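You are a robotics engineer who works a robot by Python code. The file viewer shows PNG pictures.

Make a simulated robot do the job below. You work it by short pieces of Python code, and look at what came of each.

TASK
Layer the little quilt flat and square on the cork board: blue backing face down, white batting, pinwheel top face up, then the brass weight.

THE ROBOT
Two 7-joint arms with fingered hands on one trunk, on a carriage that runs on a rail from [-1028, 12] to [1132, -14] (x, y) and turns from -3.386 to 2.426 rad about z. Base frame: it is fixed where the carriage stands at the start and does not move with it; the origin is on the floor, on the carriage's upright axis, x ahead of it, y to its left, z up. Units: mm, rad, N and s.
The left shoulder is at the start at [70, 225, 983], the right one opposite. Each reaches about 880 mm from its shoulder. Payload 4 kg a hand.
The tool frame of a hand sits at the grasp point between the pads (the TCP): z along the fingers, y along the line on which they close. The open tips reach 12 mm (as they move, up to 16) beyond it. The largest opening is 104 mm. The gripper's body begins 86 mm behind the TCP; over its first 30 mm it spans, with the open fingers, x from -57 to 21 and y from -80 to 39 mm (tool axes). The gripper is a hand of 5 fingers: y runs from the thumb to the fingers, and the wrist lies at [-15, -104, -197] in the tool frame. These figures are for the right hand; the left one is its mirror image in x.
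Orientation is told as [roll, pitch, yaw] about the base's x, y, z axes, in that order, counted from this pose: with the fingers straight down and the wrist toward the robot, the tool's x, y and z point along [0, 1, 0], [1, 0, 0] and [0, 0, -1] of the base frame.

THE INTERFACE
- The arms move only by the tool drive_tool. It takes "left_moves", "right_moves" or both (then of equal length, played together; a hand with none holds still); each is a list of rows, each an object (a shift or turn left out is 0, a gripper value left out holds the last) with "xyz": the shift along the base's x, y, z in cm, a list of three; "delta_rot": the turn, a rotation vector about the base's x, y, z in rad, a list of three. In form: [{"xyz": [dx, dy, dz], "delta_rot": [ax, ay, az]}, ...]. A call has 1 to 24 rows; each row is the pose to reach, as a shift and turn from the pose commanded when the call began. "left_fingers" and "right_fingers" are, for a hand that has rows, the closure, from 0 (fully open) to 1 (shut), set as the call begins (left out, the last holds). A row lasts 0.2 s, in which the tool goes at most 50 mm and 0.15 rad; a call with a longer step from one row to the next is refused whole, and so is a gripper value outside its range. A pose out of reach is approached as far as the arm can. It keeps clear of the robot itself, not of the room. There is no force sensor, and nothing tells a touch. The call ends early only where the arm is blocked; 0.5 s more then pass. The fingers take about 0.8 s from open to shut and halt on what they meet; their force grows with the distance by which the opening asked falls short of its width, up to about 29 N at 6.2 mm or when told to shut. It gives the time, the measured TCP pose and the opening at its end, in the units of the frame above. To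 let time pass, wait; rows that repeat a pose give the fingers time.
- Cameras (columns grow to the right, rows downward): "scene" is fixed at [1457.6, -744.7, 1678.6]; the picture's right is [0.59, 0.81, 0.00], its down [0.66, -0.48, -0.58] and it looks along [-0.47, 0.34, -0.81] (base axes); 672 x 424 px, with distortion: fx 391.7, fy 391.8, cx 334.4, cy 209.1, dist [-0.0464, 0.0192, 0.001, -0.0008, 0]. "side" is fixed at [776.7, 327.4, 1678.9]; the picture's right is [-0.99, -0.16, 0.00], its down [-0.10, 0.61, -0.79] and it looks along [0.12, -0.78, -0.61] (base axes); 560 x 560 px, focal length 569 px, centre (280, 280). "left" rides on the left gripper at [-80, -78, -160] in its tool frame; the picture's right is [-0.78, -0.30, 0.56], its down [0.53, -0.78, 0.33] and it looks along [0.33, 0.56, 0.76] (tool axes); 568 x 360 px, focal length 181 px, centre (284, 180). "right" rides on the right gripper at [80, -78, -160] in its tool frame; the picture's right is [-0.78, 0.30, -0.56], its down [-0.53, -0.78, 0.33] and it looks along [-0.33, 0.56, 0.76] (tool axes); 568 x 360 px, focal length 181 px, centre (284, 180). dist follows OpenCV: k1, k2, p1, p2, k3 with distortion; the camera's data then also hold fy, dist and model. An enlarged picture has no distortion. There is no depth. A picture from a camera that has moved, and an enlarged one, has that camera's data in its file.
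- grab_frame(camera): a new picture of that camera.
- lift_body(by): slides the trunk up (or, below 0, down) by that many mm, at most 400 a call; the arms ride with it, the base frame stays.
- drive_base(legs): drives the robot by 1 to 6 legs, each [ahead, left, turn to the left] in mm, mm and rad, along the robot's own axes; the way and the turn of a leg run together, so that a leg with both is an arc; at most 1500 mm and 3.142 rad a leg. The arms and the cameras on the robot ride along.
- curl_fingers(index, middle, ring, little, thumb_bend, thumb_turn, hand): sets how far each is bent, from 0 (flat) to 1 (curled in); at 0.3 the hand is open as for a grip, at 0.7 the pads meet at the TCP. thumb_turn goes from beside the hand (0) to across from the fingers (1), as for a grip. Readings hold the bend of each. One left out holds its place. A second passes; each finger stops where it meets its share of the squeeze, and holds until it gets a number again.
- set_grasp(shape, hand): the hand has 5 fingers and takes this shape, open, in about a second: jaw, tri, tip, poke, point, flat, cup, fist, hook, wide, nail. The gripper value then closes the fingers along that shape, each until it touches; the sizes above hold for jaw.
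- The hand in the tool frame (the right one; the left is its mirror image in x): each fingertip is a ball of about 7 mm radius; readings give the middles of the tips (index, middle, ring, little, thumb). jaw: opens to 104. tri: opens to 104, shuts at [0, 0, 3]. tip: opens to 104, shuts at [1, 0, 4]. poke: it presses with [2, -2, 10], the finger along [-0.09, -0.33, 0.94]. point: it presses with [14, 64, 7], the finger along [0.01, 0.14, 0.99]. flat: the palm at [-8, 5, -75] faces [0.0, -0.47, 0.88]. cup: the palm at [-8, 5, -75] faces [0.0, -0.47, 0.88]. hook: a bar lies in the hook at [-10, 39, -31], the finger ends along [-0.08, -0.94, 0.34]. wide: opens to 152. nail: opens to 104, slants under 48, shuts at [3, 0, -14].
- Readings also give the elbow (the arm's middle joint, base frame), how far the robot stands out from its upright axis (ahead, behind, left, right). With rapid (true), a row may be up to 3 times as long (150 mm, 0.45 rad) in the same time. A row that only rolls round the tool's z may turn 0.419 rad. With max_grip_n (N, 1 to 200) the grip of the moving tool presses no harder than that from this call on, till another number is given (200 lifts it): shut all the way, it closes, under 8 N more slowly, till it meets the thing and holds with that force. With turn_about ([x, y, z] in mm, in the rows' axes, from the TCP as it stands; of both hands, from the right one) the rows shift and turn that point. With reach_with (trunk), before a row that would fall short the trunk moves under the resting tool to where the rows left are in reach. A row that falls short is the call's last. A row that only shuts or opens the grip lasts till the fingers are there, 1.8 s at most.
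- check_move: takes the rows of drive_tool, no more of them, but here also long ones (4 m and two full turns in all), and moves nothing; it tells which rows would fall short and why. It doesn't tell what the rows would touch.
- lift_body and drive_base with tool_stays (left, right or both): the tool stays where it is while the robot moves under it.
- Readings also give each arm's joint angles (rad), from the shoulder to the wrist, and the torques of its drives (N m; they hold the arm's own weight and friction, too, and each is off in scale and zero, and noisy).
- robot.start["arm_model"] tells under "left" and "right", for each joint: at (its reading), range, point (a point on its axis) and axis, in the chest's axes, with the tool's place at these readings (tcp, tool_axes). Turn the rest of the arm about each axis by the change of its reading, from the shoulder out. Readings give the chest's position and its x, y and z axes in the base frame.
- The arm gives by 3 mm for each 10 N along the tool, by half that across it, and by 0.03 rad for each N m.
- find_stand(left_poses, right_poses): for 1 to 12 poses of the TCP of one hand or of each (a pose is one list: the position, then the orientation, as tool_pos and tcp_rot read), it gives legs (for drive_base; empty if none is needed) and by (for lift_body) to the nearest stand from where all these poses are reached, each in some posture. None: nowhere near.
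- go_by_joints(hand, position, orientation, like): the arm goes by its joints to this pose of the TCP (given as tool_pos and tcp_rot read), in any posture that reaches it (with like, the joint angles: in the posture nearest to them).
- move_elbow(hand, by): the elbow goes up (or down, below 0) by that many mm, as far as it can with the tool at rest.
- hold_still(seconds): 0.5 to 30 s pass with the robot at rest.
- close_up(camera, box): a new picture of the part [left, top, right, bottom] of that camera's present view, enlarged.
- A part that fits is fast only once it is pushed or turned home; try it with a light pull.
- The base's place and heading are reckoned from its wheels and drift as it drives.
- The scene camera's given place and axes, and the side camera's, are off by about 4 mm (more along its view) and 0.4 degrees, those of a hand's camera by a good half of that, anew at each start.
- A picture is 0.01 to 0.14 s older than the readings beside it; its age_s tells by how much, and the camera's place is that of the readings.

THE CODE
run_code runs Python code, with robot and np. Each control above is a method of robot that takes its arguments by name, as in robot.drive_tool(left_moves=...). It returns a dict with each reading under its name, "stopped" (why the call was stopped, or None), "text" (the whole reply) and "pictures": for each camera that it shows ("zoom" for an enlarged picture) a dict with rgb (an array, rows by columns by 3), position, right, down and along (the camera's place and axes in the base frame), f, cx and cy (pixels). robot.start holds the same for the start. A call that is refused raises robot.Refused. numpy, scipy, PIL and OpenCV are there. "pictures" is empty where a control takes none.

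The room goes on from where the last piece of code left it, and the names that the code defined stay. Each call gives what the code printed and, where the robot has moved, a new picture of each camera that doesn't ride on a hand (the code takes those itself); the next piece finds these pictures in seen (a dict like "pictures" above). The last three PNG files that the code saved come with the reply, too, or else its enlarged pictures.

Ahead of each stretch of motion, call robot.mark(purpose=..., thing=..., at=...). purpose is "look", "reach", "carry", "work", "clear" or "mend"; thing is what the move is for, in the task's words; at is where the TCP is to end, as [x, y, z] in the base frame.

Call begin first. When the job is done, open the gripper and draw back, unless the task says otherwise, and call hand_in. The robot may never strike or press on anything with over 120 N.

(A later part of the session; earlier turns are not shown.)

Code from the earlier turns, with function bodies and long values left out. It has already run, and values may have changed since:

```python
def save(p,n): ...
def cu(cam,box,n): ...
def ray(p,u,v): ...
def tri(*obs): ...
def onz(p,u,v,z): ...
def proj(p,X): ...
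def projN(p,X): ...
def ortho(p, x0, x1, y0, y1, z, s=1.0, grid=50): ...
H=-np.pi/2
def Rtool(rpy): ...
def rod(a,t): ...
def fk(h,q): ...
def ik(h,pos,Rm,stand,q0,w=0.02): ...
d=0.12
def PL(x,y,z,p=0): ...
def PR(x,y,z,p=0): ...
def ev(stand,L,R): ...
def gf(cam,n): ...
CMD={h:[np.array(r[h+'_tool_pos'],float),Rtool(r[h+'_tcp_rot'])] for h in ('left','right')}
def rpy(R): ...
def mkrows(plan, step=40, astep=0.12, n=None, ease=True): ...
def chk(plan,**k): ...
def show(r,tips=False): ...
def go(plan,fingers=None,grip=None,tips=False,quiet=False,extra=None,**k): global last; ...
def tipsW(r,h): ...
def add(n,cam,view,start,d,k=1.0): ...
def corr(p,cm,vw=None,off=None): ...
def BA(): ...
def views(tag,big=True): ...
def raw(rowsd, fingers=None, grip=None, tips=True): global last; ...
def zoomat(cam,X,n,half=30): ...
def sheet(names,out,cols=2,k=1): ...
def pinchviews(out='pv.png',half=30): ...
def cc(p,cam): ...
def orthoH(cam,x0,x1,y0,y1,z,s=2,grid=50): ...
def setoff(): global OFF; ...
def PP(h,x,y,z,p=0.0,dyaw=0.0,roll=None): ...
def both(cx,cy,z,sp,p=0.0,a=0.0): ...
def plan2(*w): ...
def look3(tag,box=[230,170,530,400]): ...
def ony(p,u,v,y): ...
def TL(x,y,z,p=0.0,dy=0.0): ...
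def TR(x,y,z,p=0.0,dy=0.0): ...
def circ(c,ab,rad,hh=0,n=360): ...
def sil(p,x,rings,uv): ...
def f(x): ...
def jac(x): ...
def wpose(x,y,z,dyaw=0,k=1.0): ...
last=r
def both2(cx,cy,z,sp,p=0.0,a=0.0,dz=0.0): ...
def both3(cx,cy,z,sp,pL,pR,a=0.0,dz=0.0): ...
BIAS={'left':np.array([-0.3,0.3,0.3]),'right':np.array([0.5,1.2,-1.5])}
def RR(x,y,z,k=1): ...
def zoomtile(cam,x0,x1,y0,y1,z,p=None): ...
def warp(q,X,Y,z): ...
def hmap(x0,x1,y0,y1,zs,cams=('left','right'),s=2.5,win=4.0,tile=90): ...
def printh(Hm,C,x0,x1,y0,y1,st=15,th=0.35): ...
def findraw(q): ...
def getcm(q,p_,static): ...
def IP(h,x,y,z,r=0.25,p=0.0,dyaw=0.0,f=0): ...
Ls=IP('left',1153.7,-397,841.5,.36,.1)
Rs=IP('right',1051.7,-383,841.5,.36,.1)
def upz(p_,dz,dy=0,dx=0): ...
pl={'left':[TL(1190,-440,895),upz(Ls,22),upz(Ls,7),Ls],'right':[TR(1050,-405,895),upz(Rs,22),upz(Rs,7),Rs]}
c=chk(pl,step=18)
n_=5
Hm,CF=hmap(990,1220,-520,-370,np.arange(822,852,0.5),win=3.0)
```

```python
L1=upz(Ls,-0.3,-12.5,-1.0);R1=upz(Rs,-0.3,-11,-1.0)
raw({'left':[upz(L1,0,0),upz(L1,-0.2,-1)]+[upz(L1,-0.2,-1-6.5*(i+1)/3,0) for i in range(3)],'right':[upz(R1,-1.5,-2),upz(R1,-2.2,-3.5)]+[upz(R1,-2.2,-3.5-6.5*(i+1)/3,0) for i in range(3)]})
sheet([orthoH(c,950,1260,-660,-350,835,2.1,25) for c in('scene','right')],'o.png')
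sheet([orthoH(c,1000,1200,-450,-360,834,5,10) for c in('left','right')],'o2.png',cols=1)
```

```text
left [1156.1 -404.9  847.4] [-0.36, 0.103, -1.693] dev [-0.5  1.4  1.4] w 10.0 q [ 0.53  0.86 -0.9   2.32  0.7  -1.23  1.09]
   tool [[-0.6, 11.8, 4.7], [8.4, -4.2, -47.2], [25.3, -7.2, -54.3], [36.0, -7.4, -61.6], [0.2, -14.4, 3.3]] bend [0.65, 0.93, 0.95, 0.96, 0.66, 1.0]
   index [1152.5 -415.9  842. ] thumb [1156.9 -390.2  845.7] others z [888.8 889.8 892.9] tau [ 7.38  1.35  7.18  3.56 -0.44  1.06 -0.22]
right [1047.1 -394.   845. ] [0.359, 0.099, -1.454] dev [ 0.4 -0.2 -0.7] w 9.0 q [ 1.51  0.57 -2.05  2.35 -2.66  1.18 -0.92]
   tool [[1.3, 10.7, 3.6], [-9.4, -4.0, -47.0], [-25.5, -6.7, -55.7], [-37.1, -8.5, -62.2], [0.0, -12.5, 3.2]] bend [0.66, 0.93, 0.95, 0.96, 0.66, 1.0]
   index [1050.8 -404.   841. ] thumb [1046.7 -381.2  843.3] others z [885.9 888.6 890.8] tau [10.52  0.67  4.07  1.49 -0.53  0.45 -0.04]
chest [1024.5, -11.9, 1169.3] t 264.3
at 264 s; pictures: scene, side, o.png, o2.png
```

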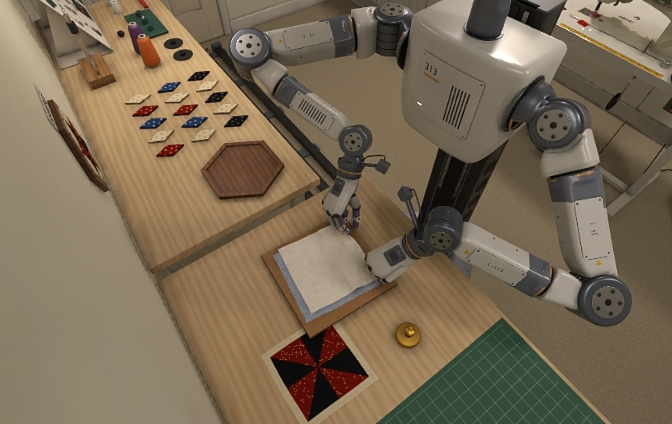

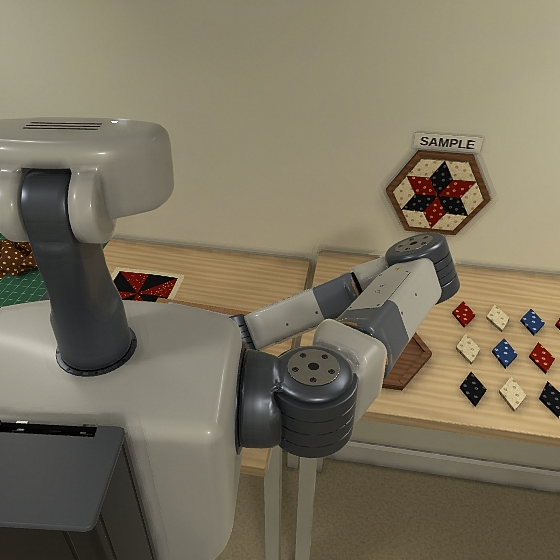

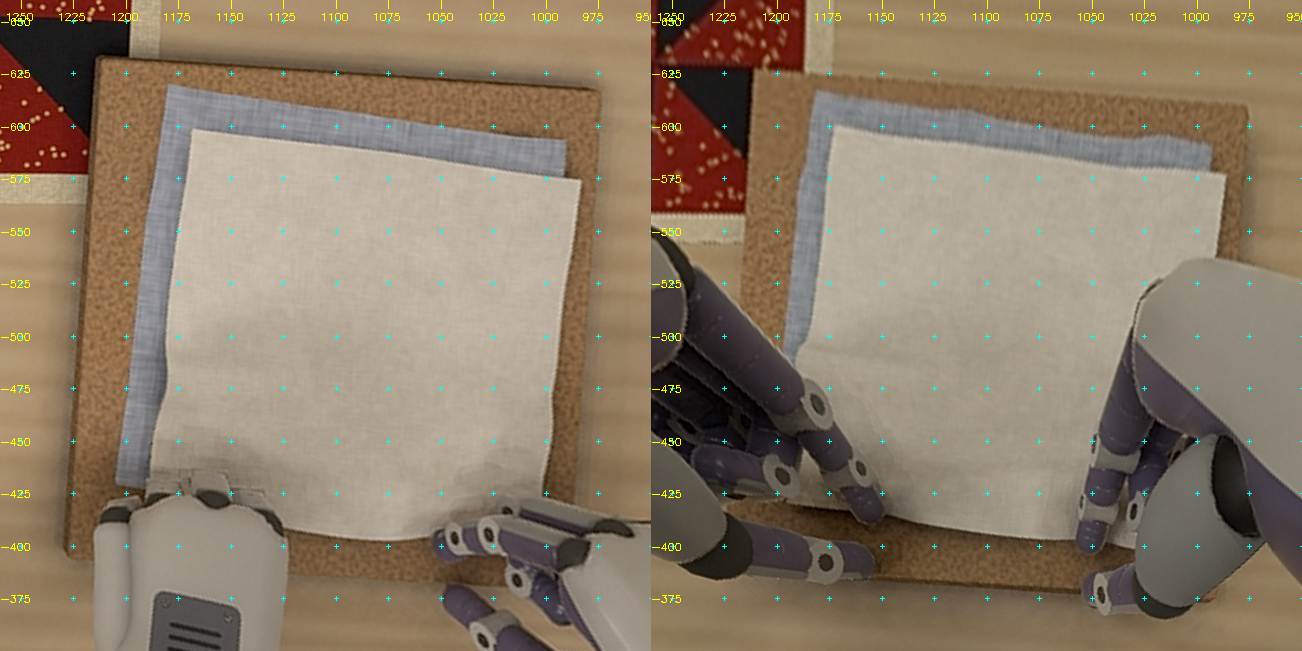

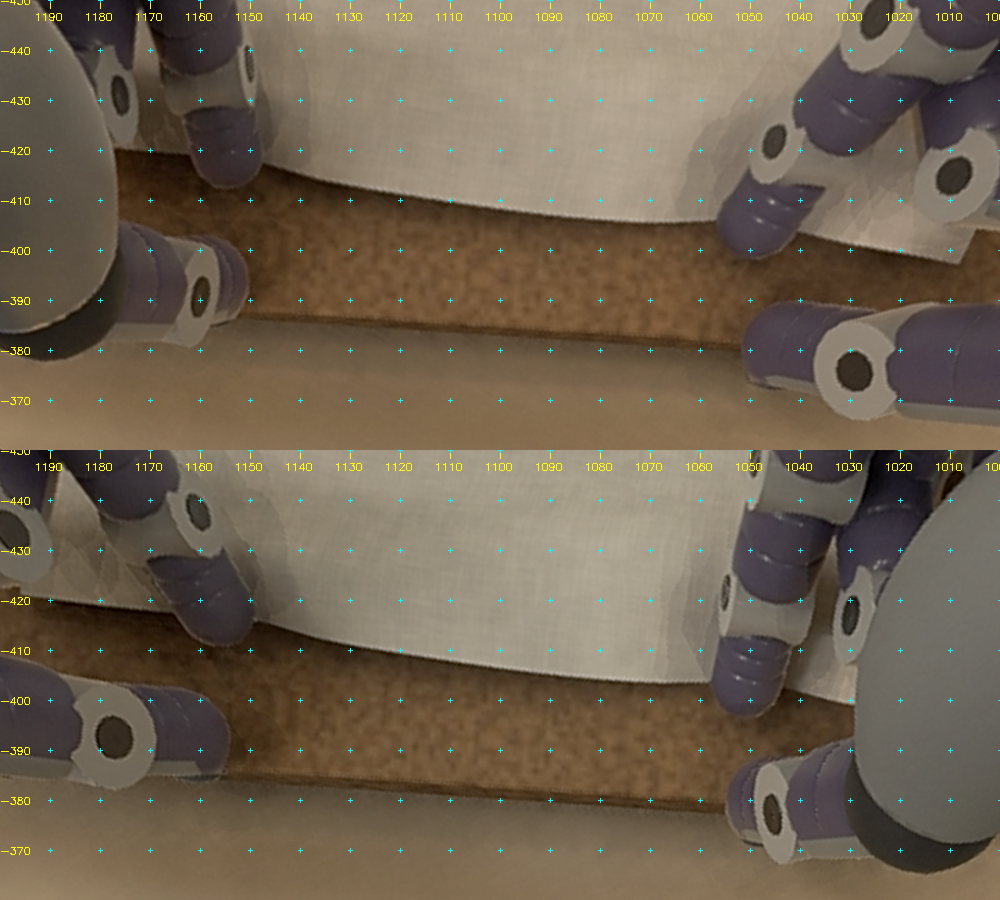

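```python
def FP(h,x,y,z,tip,r=0.25,p=0.0,dyaw=0.0):
    o=[-r if h=='left' else r,p,H+(-d if h=='left' else d)+dyaw]
    return list(np.array([x,y,z])-Rtool(o)@np.array(tip,float)-BIAS[h])+o
robot.mark(purpose='mend',thing='white batting',at=[1170,-446,860])
th=[0,-28,3.3];ya=-0.11
Lh=FP('left',1174,-418.5,856,th,.25,-0.06,ya);Rh=FP('right',1029,-398,856,th,.25,-0.06,ya)
Lc=list(CMD['left'][0])+Ls[3:];Rc=list(CMD['right'][0])+Rs[3:]
go({'left':[upz(Lc,1,6),upz(Lc,14,7),upz(Lc,26,0,3)],'right':[upz(Rc,1,8),upz(Rc,14,9),upz(Rc,26,2,-3)]},step=10,quiet=True)
pl={'left':[upz(Lh,10),Lh],'right':[upz(Rh,10),Rh]}
c=chk(pl,step=12)
if 'every row is in reach' in c['text']:
    go(pl,step=12,tips=True,fingers={'left':0.6,'right':0.6})
    sheet([orthoH(c,950,1260,-660,-350,835,2.1,25) for c in('scene','right')],'o.png')
    sheet([orthoH(c,980,1230,-480,-360,836,5,10) for c in('left','right')],'o2.png',cols=1)
```

```text
6 rows: every row is in reach
left fingertips at the last pose, as now bent (base frame): [[1164.0, -457.0, 858.0], [1190.0, -444.0, 904.0], [1207.0, -445.0, 908.0], [1220.0, -446.0, 912.0], [1171.0, -432.0, 857.0]]
right fingertips at the last pose, as now bent (base frame): [[1030.0, -439.0, 858.0], [1008.0, -420.0, 904.0], [990.0, -417.0, 908.0], [977.0, -416.0, 912.0], [1029.0, -414.0, 858.0]]
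left [1168.9 -445.6  860.8] [-0.251, -0.059, -1.797] dev [0.1 0.4 0.2] w 39.6 q [ 0.57  0.87 -0.9   2.27  0.64 -1.14  0.92]
   tool [[0.0, 28.2, 4.1], [8.8, -2.4, -47.3], [25.3, -7.2, -54.3], [36.0, -7.4, -61.6], [-0.4, -27.9, 3.8]] bend [0.53, 0.93, 0.95, 0.96, 0.55, 1.0]
   index [1161.5 -473.   858.5] thumb [1173.8 -418.4  855.6] others z [904.2 906.6 911. ] tau [ 7.39  1.44  7.6   3.5  -0.53  1.18 -0.19]
right [1027.3 -427.   860.4] [0.253, -0.058, -1.559] dev [-0.7 -0.  -2. ] w 39.4 q [ 1.55  0.52 -2.07  2.36 -2.7   1.4  -0.87]
   tool [[0.1, 28.2, 4.7], [-9.4, -4.0, -47.0], [-25.5, -6.7, -55.7], [-37.1, -8.5, -62.2], [-0.4, -28.6, 2.9]] bend [0.53, 0.93, 0.95, 0.96, 0.55, 1.0]
   index [1028.9 -455.4  857.5] thumb [1027.3 -398.6  855.8] others z [903.2 907.5 910.8] tau [11.46 -0.46  4.85  1.81 -0.84  0.42  0.02]
chest [1025.0, -12.3, 1170.4] t 267.3
at 267 s; pictures: scene, side, o.png, o2.png
```

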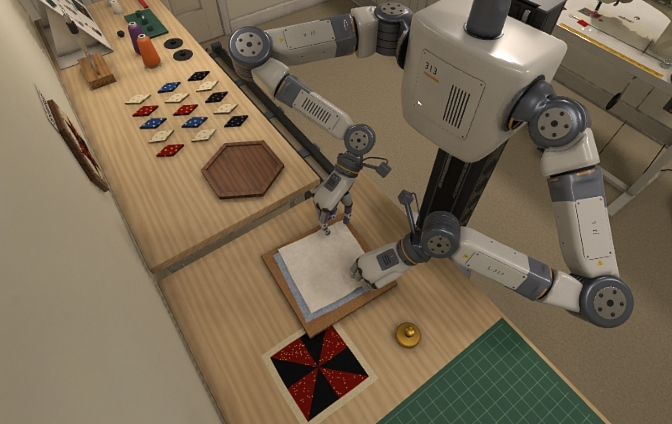

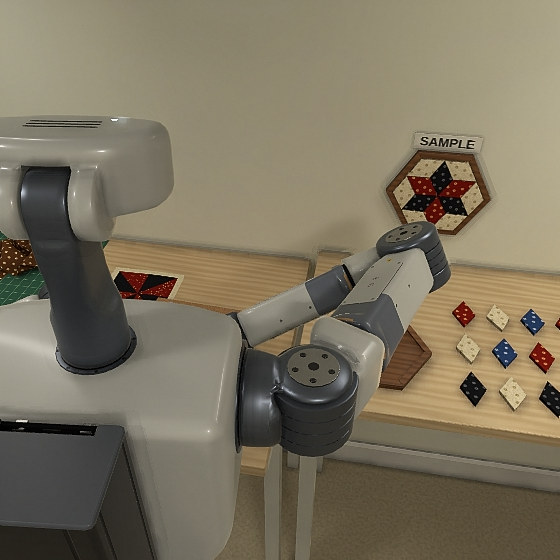

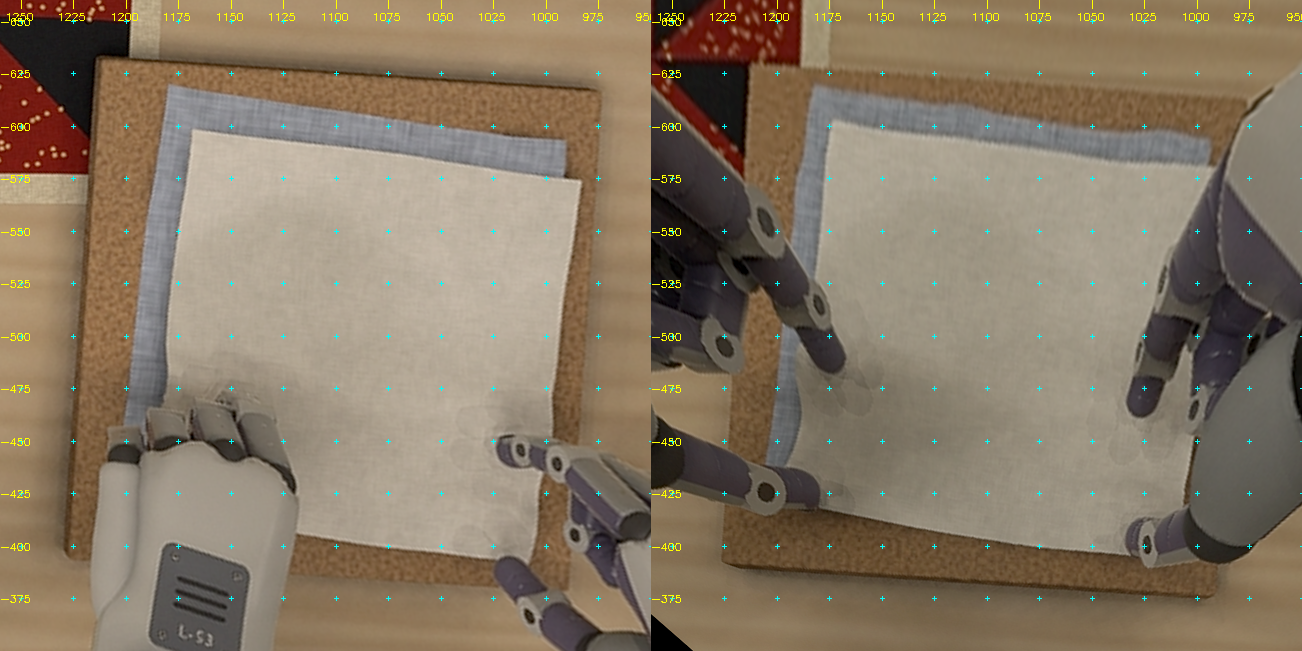

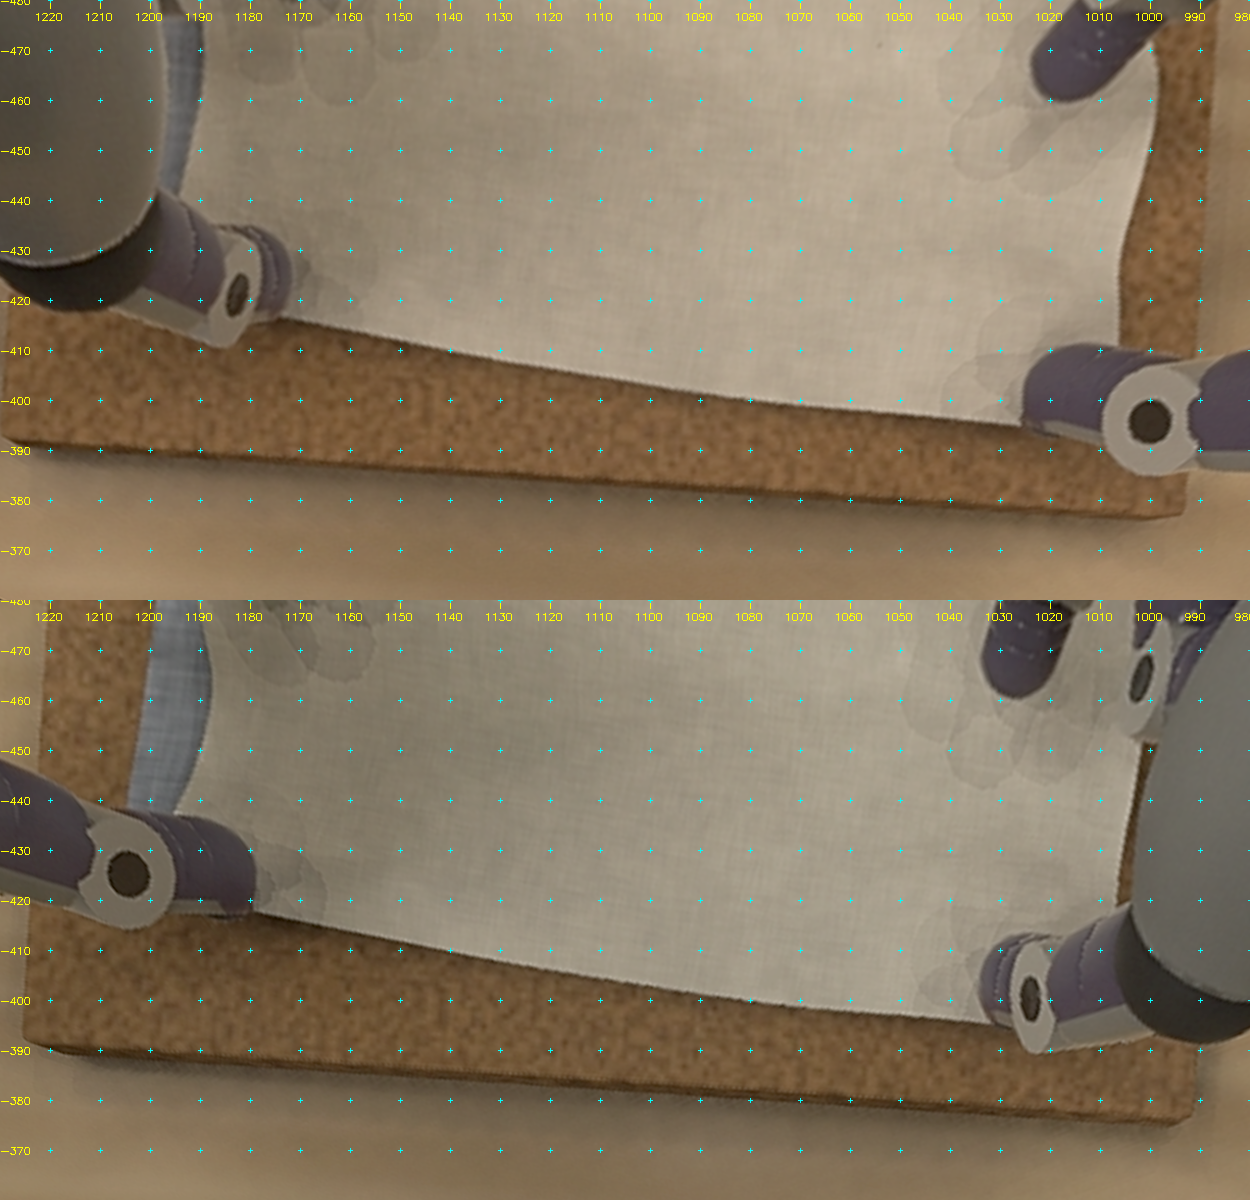

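```python
robot.mark(purpose='reach',thing='white batting',at=[1171,-437,846])
def TH(s,z,p=-0.1,tip=th,dzR=0.3):
    return FP('left',1174+0.128*s,-420.3+0.992*s,z,tip,.25,p,ya),FP('right',1029+0.128*s,-399+0.992*s,z+dzR,tip,.25,p,ya)
w_=[TH(0,849,-0.09),TH(0,844),TH(0,841.2),TH(0,841),TH(3,841),TH(7,841),TH(11,841),TH(12,841)]
raw(plan2(*w_))
sheet([orthoH(c,950,1260,-660,-350,835,2.1,25) for c in('scene','right')],'o.png')
sheet([orthoH(c,980,1230,-480,-360,835,5,10) for c in('left','right')],'o2.png',cols=1)
```

```text
left [1170.1 -436.3  847.9] [-0.25, -0.094, -1.803] dev [-0.3 -0.6  1.2] w 40.1 q [ 0.52  0.9  -0.92  2.3   0.56 -1.08  0.94]
   tool [[0.0, 28.2, 4.1], [8.8, -2.4, -47.3], [25.3, -7.2, -54.3], [36.0, -7.4, -61.6], [-0.4, -27.9, 3.8]] bend [0.53, 0.93, 0.95, 0.96, 0.54, 1.0]
   index [1162.6 -463.8  846.6] thumb [1175.1 -409.3  841.7] others z [891.1 893.4 897.8] tau [ 5.57  2.66  6.2   2.84 -0.31  0.71 -0.31]
right [1029.  -414.6  848.8] [0.25, -0.095, -1.557] dev [-0.5  1.2  0. ] w 39.7 q [ 1.51  0.49 -2.1   2.38 -2.79  1.48 -0.83]
   tool [[0.1, 28.2, 4.7], [-9.4, -4.0, -47.0], [-25.5, -6.7, -55.7], [-37.1, -8.5, -62.2], [-0.4, -28.6, 2.9]] bend [0.53, 0.93, 0.95, 0.96, 0.54, 1.0]
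   index [1030.7 -443.1  847. ] thumb [1028.9 -386.4  843.2] others z [891.4 895.6 898.9] tau [11.21  0.16  4.35  2.32 -0.63  0.34 -0.05]
chest [1024.3, -12.4, 1167.3] t 269.2
at 269 s; pictures: scene, side, o.png, o2.png
```

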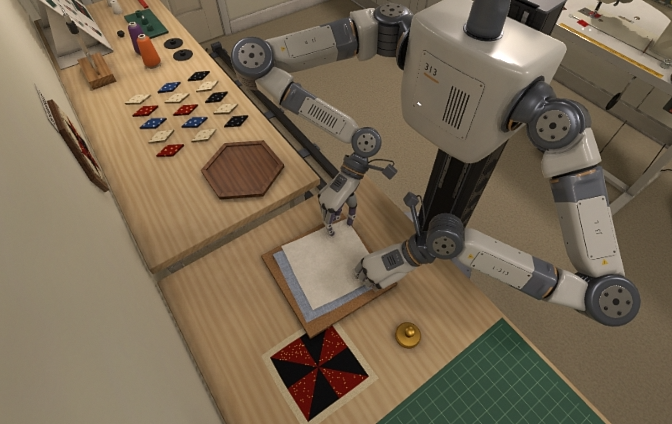

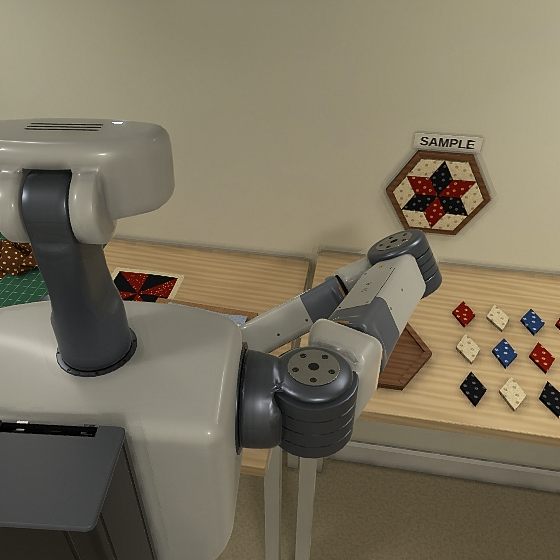

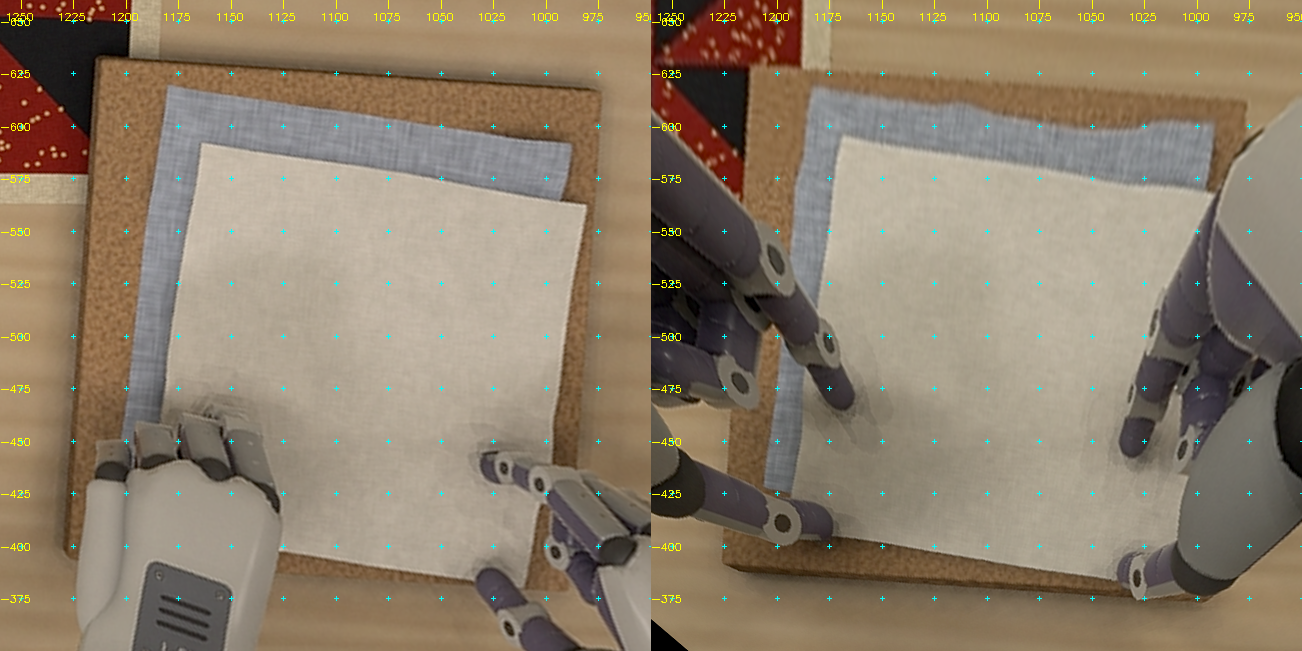

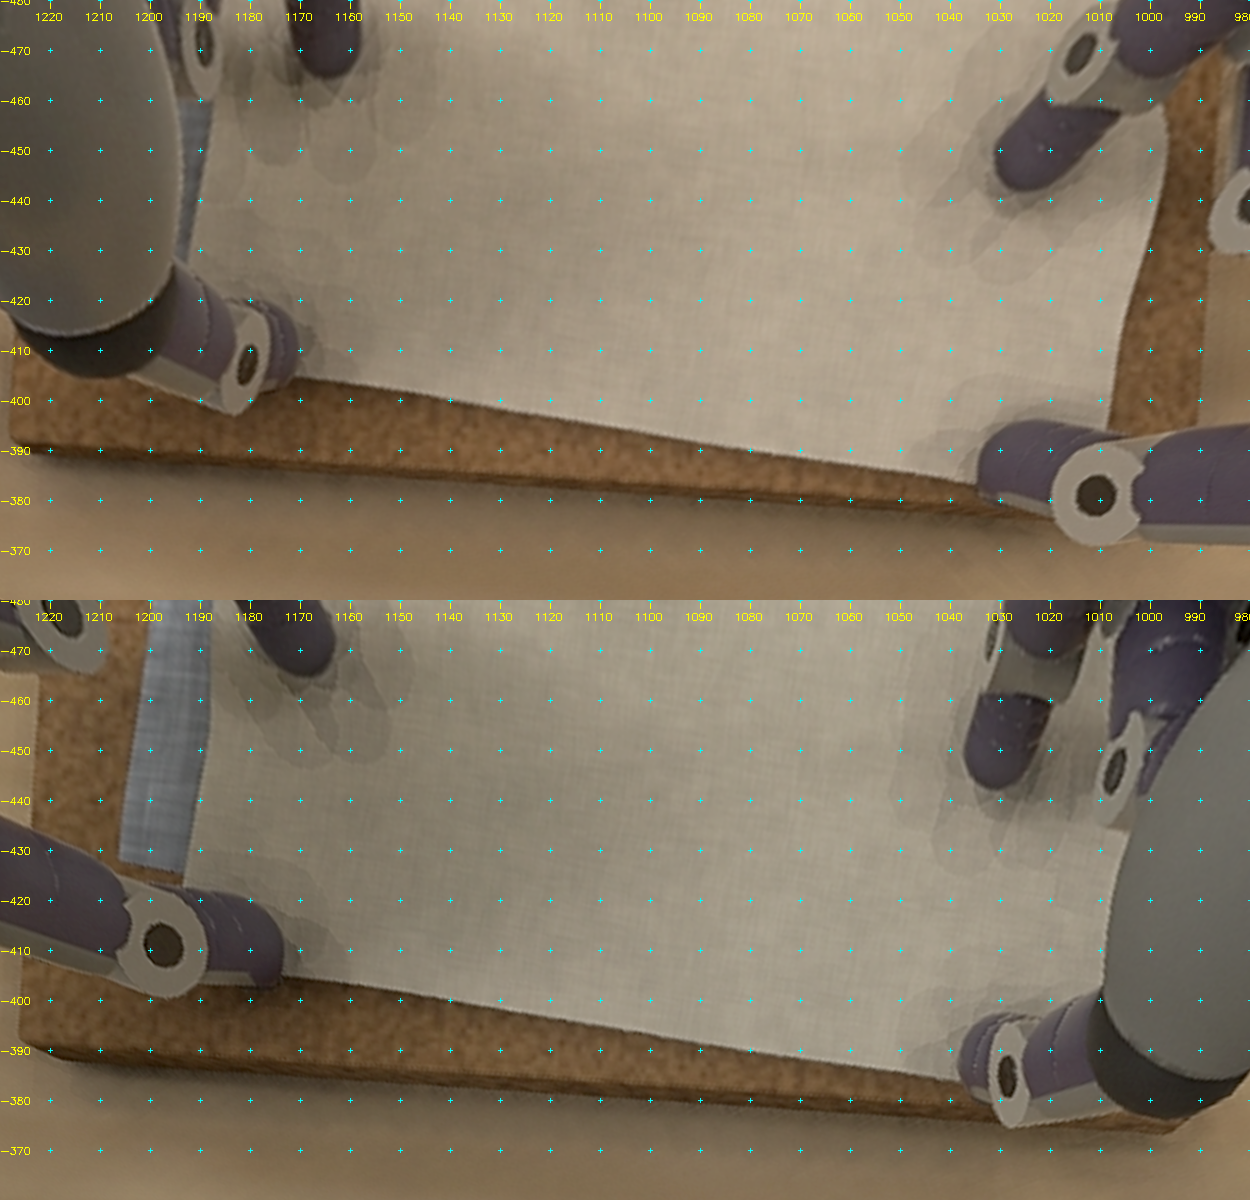

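```python
def TH2(sL,sR,zL,zR,p=-0.1,tip=th):
    return FP('left',1174+0.128*sL,-420.3+0.992*sL,zL,tip,.25,p,ya),FP('right',1029+0.128*sR,-399+0.992*sR,zR,tip,.25,p,ya)
w_=[TH2(10,10,841,840.8),TH2(6,6,841,840.6),TH2(2,1,841,840.6),TH2(-2,-3,841.2,840.8),TH2(-3.5,-5,841.4,841)]
raw(plan2(*w_))
pinchviews(half=36)
sheet([orthoH(c,950,1260,-660,-350,835,2.1,25) for c in('scene','right')],'o.png')
Hm,CF=hmap(1000,1210,-520,-380,np.arange(826,862,0.5),win=2.5)
printh(Hm,CF,1000,1210,-520,-380,8)
```

```text
left [1167.2 -450.9  848.4] [-0.25, -0.094, -1.803] dev [-1.2  0.2  1.3] w 40.1 q [ 0.55  0.87 -0.92  2.25  0.58 -1.09  0.92]
   tool [[0.0, 28.2, 4.1], [8.8, -2.4, -47.3], [25.3, -7.2, -54.3], [36.0, -7.4, -61.6], [-0.4, -27.9, 3.8]] bend [0.53, 0.93, 0.95, 0.96, 0.54, 1.0]
   index [1159.7 -478.4  847.1] thumb [1172.2 -423.9  842.2] others z [891.6 893.9 898.3] tau [ 7.53  1.64  7.33  3.35 -0.6   1.16 -0.21]
right [1027.7 -432.6  849. ] [0.25, -0.095, -1.557] dev [0.4 0.1 0.5] w 39.7 q [ 1.54  0.51 -2.11  2.34 -2.77  1.41 -0.85]
   tool [[0.1, 28.2, 4.7], [-9.4, -4.0, -47.0], [-25.5, -6.7, -55.7], [-37.1, -8.5, -62.2], [-0.4, -28.6, 2.9]] bend [0.53, 0.93, 0.95, 0.96, 0.54, 1.0]
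   index [1029.4 -461.1  847.2] thumb [1027.6 -404.4  843.4] others z [891.6 895.8 899.1] tau [11.74  0.31  4.53  1.56 -0.88  0.52 -0.01]
chest [1024.2, -11.4, 1165.5] t 270.7
     1205 1197 1189 1181 1173 1165 1157 1149 1141 1133 1125 1117 1109 1101 1093 1085 1077 1069 1061 1053 1045 1037 1029 1021 1013 1005
-515 -2.5 10.5    . -1.0  4.0 29.0    .    .  8.5  4.5 22.0    . 26.5    .    .  7.0  6.5    . 30.0  7.0  7.0  7.5    . 29.0 21.5 27.0
-507 17.5    .    .    . 17.5    . 31.5 11.5  5.0  5.5  6.5  6.0    .    .  6.5 20.0 21.0 18.5 31.5  7.5  7.5 26.5    .    .    . 21.0
-499 31.5 17.5 13.0 23.0 21.0    .  7.0 28.5  5.0 -3.5 -4.0    .  6.0  6.0  6.5    .    . 22.5 20.0  5.5    .    . 28.0    .    . 14.0
-491  1.0 21.5    .  8.0    . 13.0 -3.5 30.0  0.5  6.0  5.5  5.5 23.0  5.5  5.5  6.0  6.0  6.5  7.0  7.0  6.5  6.5    . 27.0    .    .
-483    .  5.0 17.0 11.0 -4.0 21.5 22.0 27.5  9.0  8.5 16.0  7.5 27.0 27.5  6.5  6.5 25.0 -3.5  7.0  8.0  8.0 18.0  9.0    . 20.5  7.5
-475    .  9.0 18.5  7.0 -3.5 19.0 12.0    . 18.0 10.5 23.5 24.5    .  8.0  7.0  6.0  6.5  7.0  7.5  7.5  8.0 31.5    . 10.0    . 24.0
-467 29.5 12.5  7.0  7.0  9.5  7.0  7.5  8.5  8.5  9.5 31.5 10.0 10.0  9.0  8.5  7.0  7.0  6.5  7.5  7.5 29.5 22.5 21.5 29.5  7.0 -2.5
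-459    . 14.5  4.5  4.5  4.5 19.0  6.5  5.0  8.5  8.0 29.5  7.5 -1.5  8.0  7.0  7.0  6.5  6.5  6.0  7.5 15.5 16.5 15.5 26.0 24.5 12.0
-451    . 17.0  4.0  4.0  4.5  5.0  4.5  5.0  5.0  5.5  6.0  6.0  6.0  6.0  6.5  6.0  6.5  6.5  6.5  6.0  7.0 -4.0  6.0  6.0  7.0 17.0
-443    . 18.0  4.5 29.5  1.5  4.5  4.5  5.0  5.0  5.5  5.0  5.0  5.0  6.5  6.5  7.5  6.5  7.0  7.5  7.0  7.0  8.0  9.0 11.0 23.0 27.0
-435    .    . 28.5 29.0 12.5  6.5  6.0  5.5  5.5  5.5  5.5  5.5  6.5  6.5  8.5  9.5 10.0 10.0  9.5  9.5  8.5  8.5  9.0  9.5 17.5 17.5
-427    .    .  9.5  8.0 14.5 17.0 18.5  8.0  7.0  6.5  6.0  5.5  6.5  8.0  9.5 12.0 13.0 13.0    . 25.0 16.0 15.0 12.5 11.0 15.0 15.0
-419    . 15.5 16.5    . 31.5  6.0  9.5 -3.0 -2.5  7.5  6.5  6.5  6.5  9.0 10.0 12.0 13.5 14.5 15.5 16.5 17.0 18.0 18.0 16.5 15.5 15.5
-411  0.5  1.0 10.5 21.5  1.0  1.5 10.5 17.5 14.0  8.0  6.0  6.0 -4.0  7.0  9.0 10.0 10.5 11.0 12.0 10.5 30.5 31.5 27.5 24.0    .    .
-403  0.5  1.0  1.0  1.0  1.5  1.5  1.5  2.0 31.0 30.0 24.0  2.5  1.0  0.5 -1.0  0.0  1.0  1.0  1.0  2.0  3.0 12.5  9.5  9.0    .    .
-395  0.5  0.5  1.0  1.0  1.0  1.5  1.5  1.5  2.0  2.0  2.5  2.5  2.5  3.0  3.0  3.5  3.5  3.5  3.5  4.5  4.5  4.5 19.0 23.0 18.5 15.5
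-387 -4.0 -4.0 -4.0 -2.5 -2.0  0.5  0.5  1.0  1.5  1.5  2.0  2.5  2.5  3.0  3.0  3.0  3.5  3.5  4.0  4.0  4.5  4.5  4.5  4.5    .    .
at 271 s; pictures: scene, side, pv.png, o.png
```

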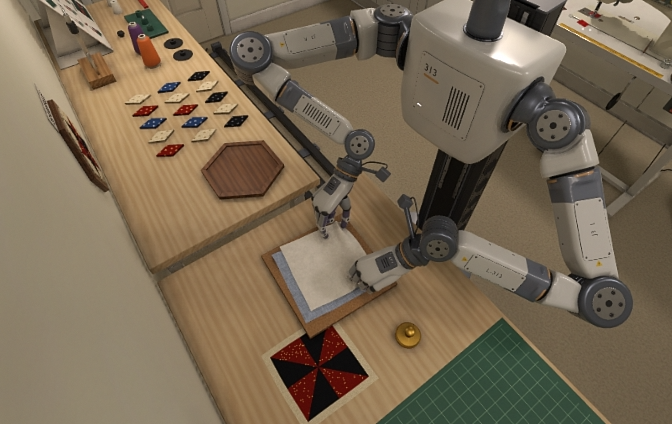

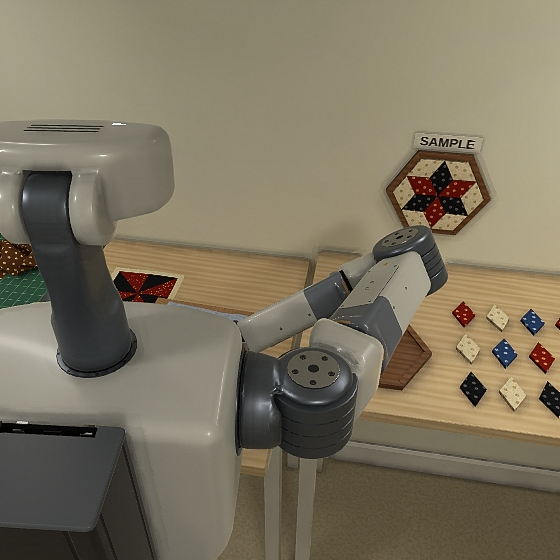

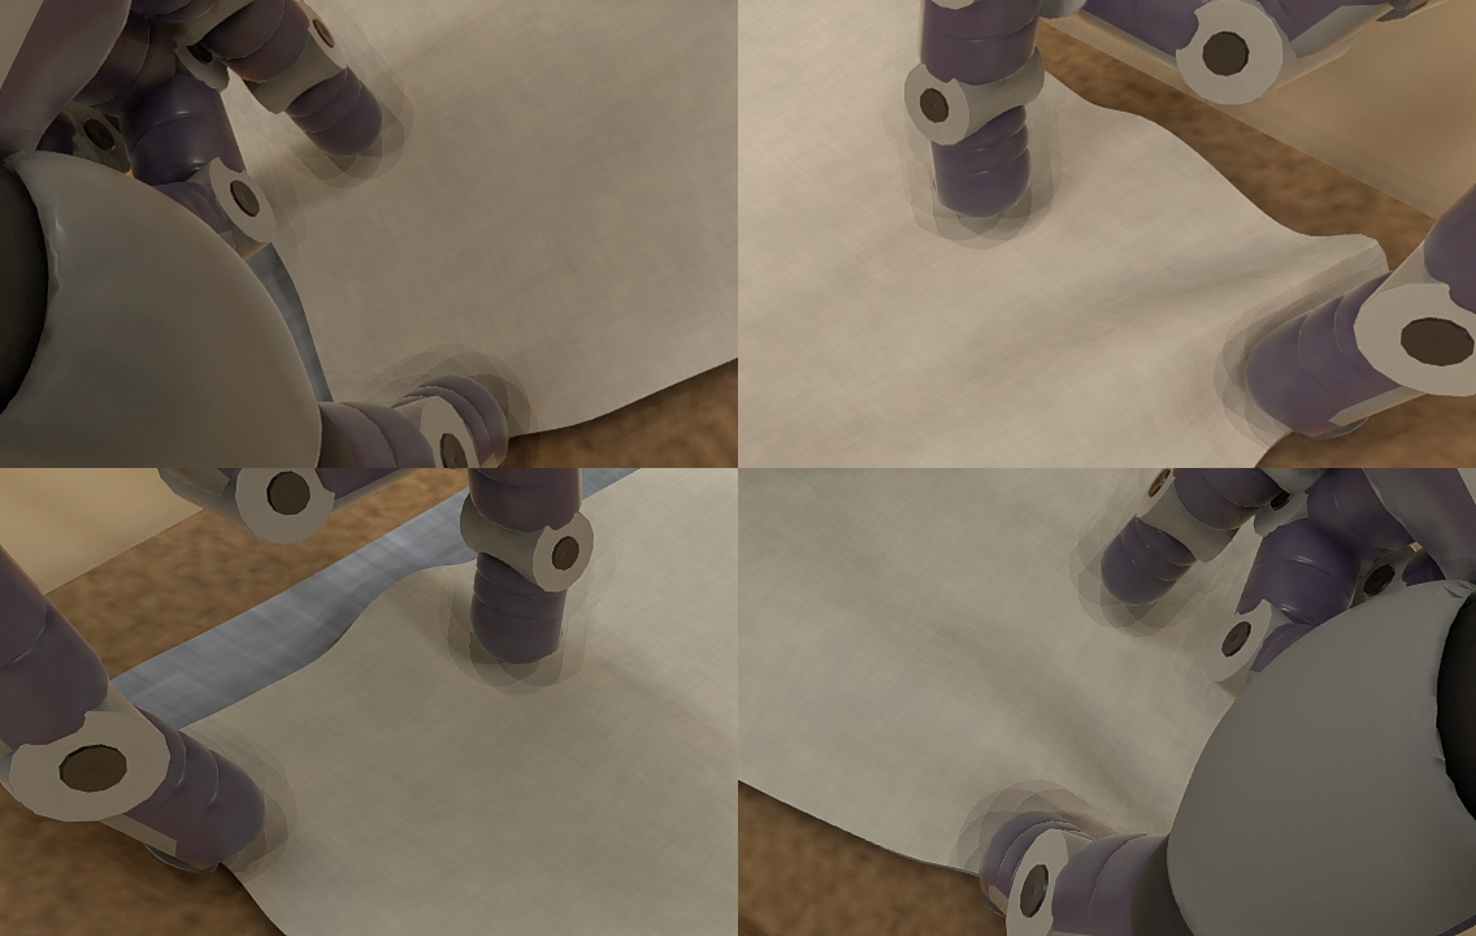

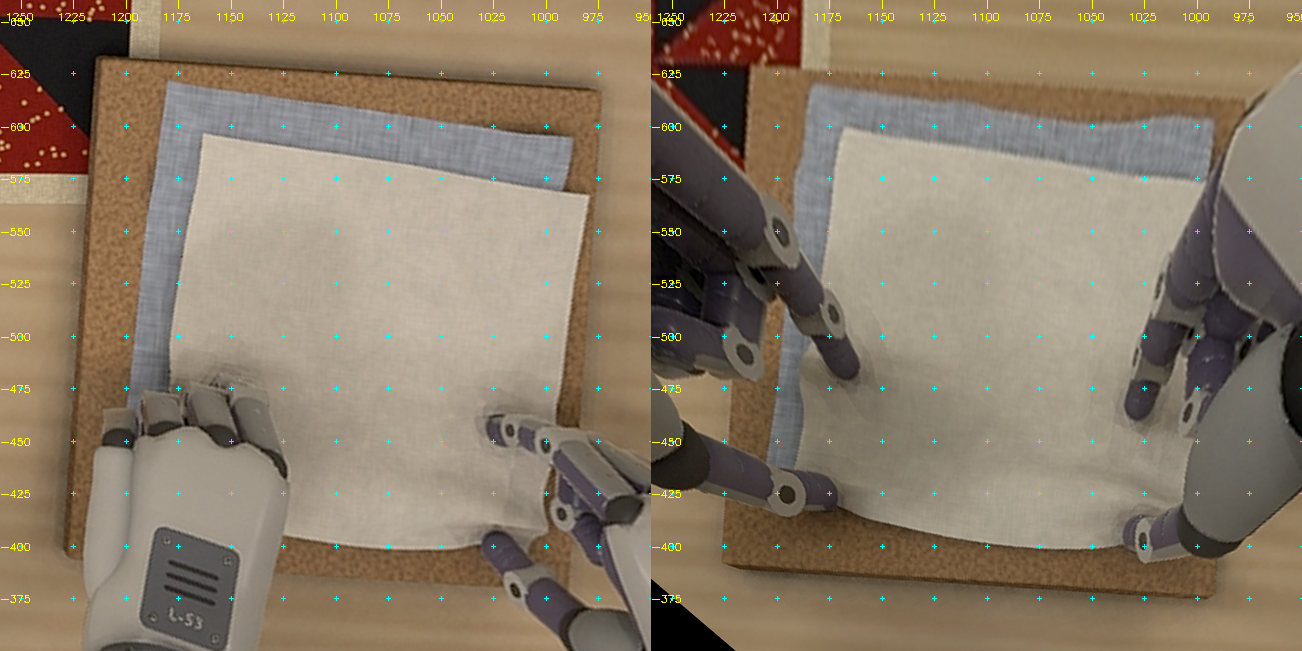

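```python
def half(c): return 28.1-(c-0.6)*52.3
def RT(c,z,p,s=-5): return FP('right',1029+0.128*s,-399+0.992*s,z,[0,-half(c),3.3],.25,p,ya)
def LT(c,y,z,p): return FP('left',1173.3,y,z,[0,-half(c),3.5],.25,p,ya)
raw({'left':[LT(.6,y_,841,-0.1) for y_ in(-420,-413,-406,-400,-395.5)],'right':[RT(.75,841.2,-0.08)]*5},fingers={'right':0.75},grip=10,tips=False)
raw({'left':[LT(.735,-395.5,841,-0.12)]*2+[LT(.735,-395.5,841,-0.06)],'right':[RT(.88,841.6,-0.05)]*3},fingers={'left':0.735,'right':0.88})
pinchviews(half=36)
sheet([orthoH(c,950,1260,-660,-350,835,2.1,25) for c in('scene','right')],'o.png')
```

```text
left [1169.6 -421.4  848.1] [-0.247, -0.094, -1.801] dev [1.5 1.5 1.2] w 41.4 q [ 0.49  0.91 -0.92  2.34  0.53 -1.09  0.96]
right [1027.8 -425.8  847.9] [0.25, -0.083, -1.556] dev [ 0.6 -0.7  0.4] w 26.7 q [ 1.54  0.51 -2.11  2.35 -2.77  1.42 -0.85]
chest [1024.1, -11.3, 1165.6] t 272.0
left [1168.9 -416.9  846.6] [-0.248, -0.059, -1.803] dev [-0.8 -0.7  1.3] w 26.8 q [ 0.5   0.91 -0.92  2.35  0.56 -1.12  0.96]
   tool [[0.4, 20.5, 3.7], [9.9, -3.7, -46.7], [25.3, -7.2, -54.3], [36.2, -8.3, -61.4], [-0.3, -20.1, 2.8]] bend [0.59, 0.93, 0.95, 0.96, 0.6, 1.0]
   index [1163.6 -436.9  844.1] thumb [1172.5 -397.3  842.8] others z [889.1 892.5 896.7] tau [ 6.43  2.01  6.47  2.97 -0.48  0.82 -0.29]
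right [1027.2 -417.6  846.8] [0.25, -0.052, -1.56] dev [ 0.   0.8 -0.2] w 13.1 q [ 1.53  0.51 -2.1   2.36 -2.73  1.41 -0.85]
   tool [[0.8, 8.4, 2.1], [-7.4, -2.8, -52.4], [-25.0, -7.7, -59.5], [-36.2, -7.8, -65.7], [0.4, -9.3, 0.8]] bend [0.7, 0.96, 0.98, 0.99, 0.65, 1.0]
   index [1028.6 -426.1  845.4] thumb [1027.7 -408.3  845.6] others z [895.5 897.8 901. ] tau [11.47 -0.34  4.71  2.03 -0.8   0.42  0.  ]
chest [1024.1, -11.1, 1165.6] t 273.2
at 274 s; pictures: scene, side, pv.png, o.png
```

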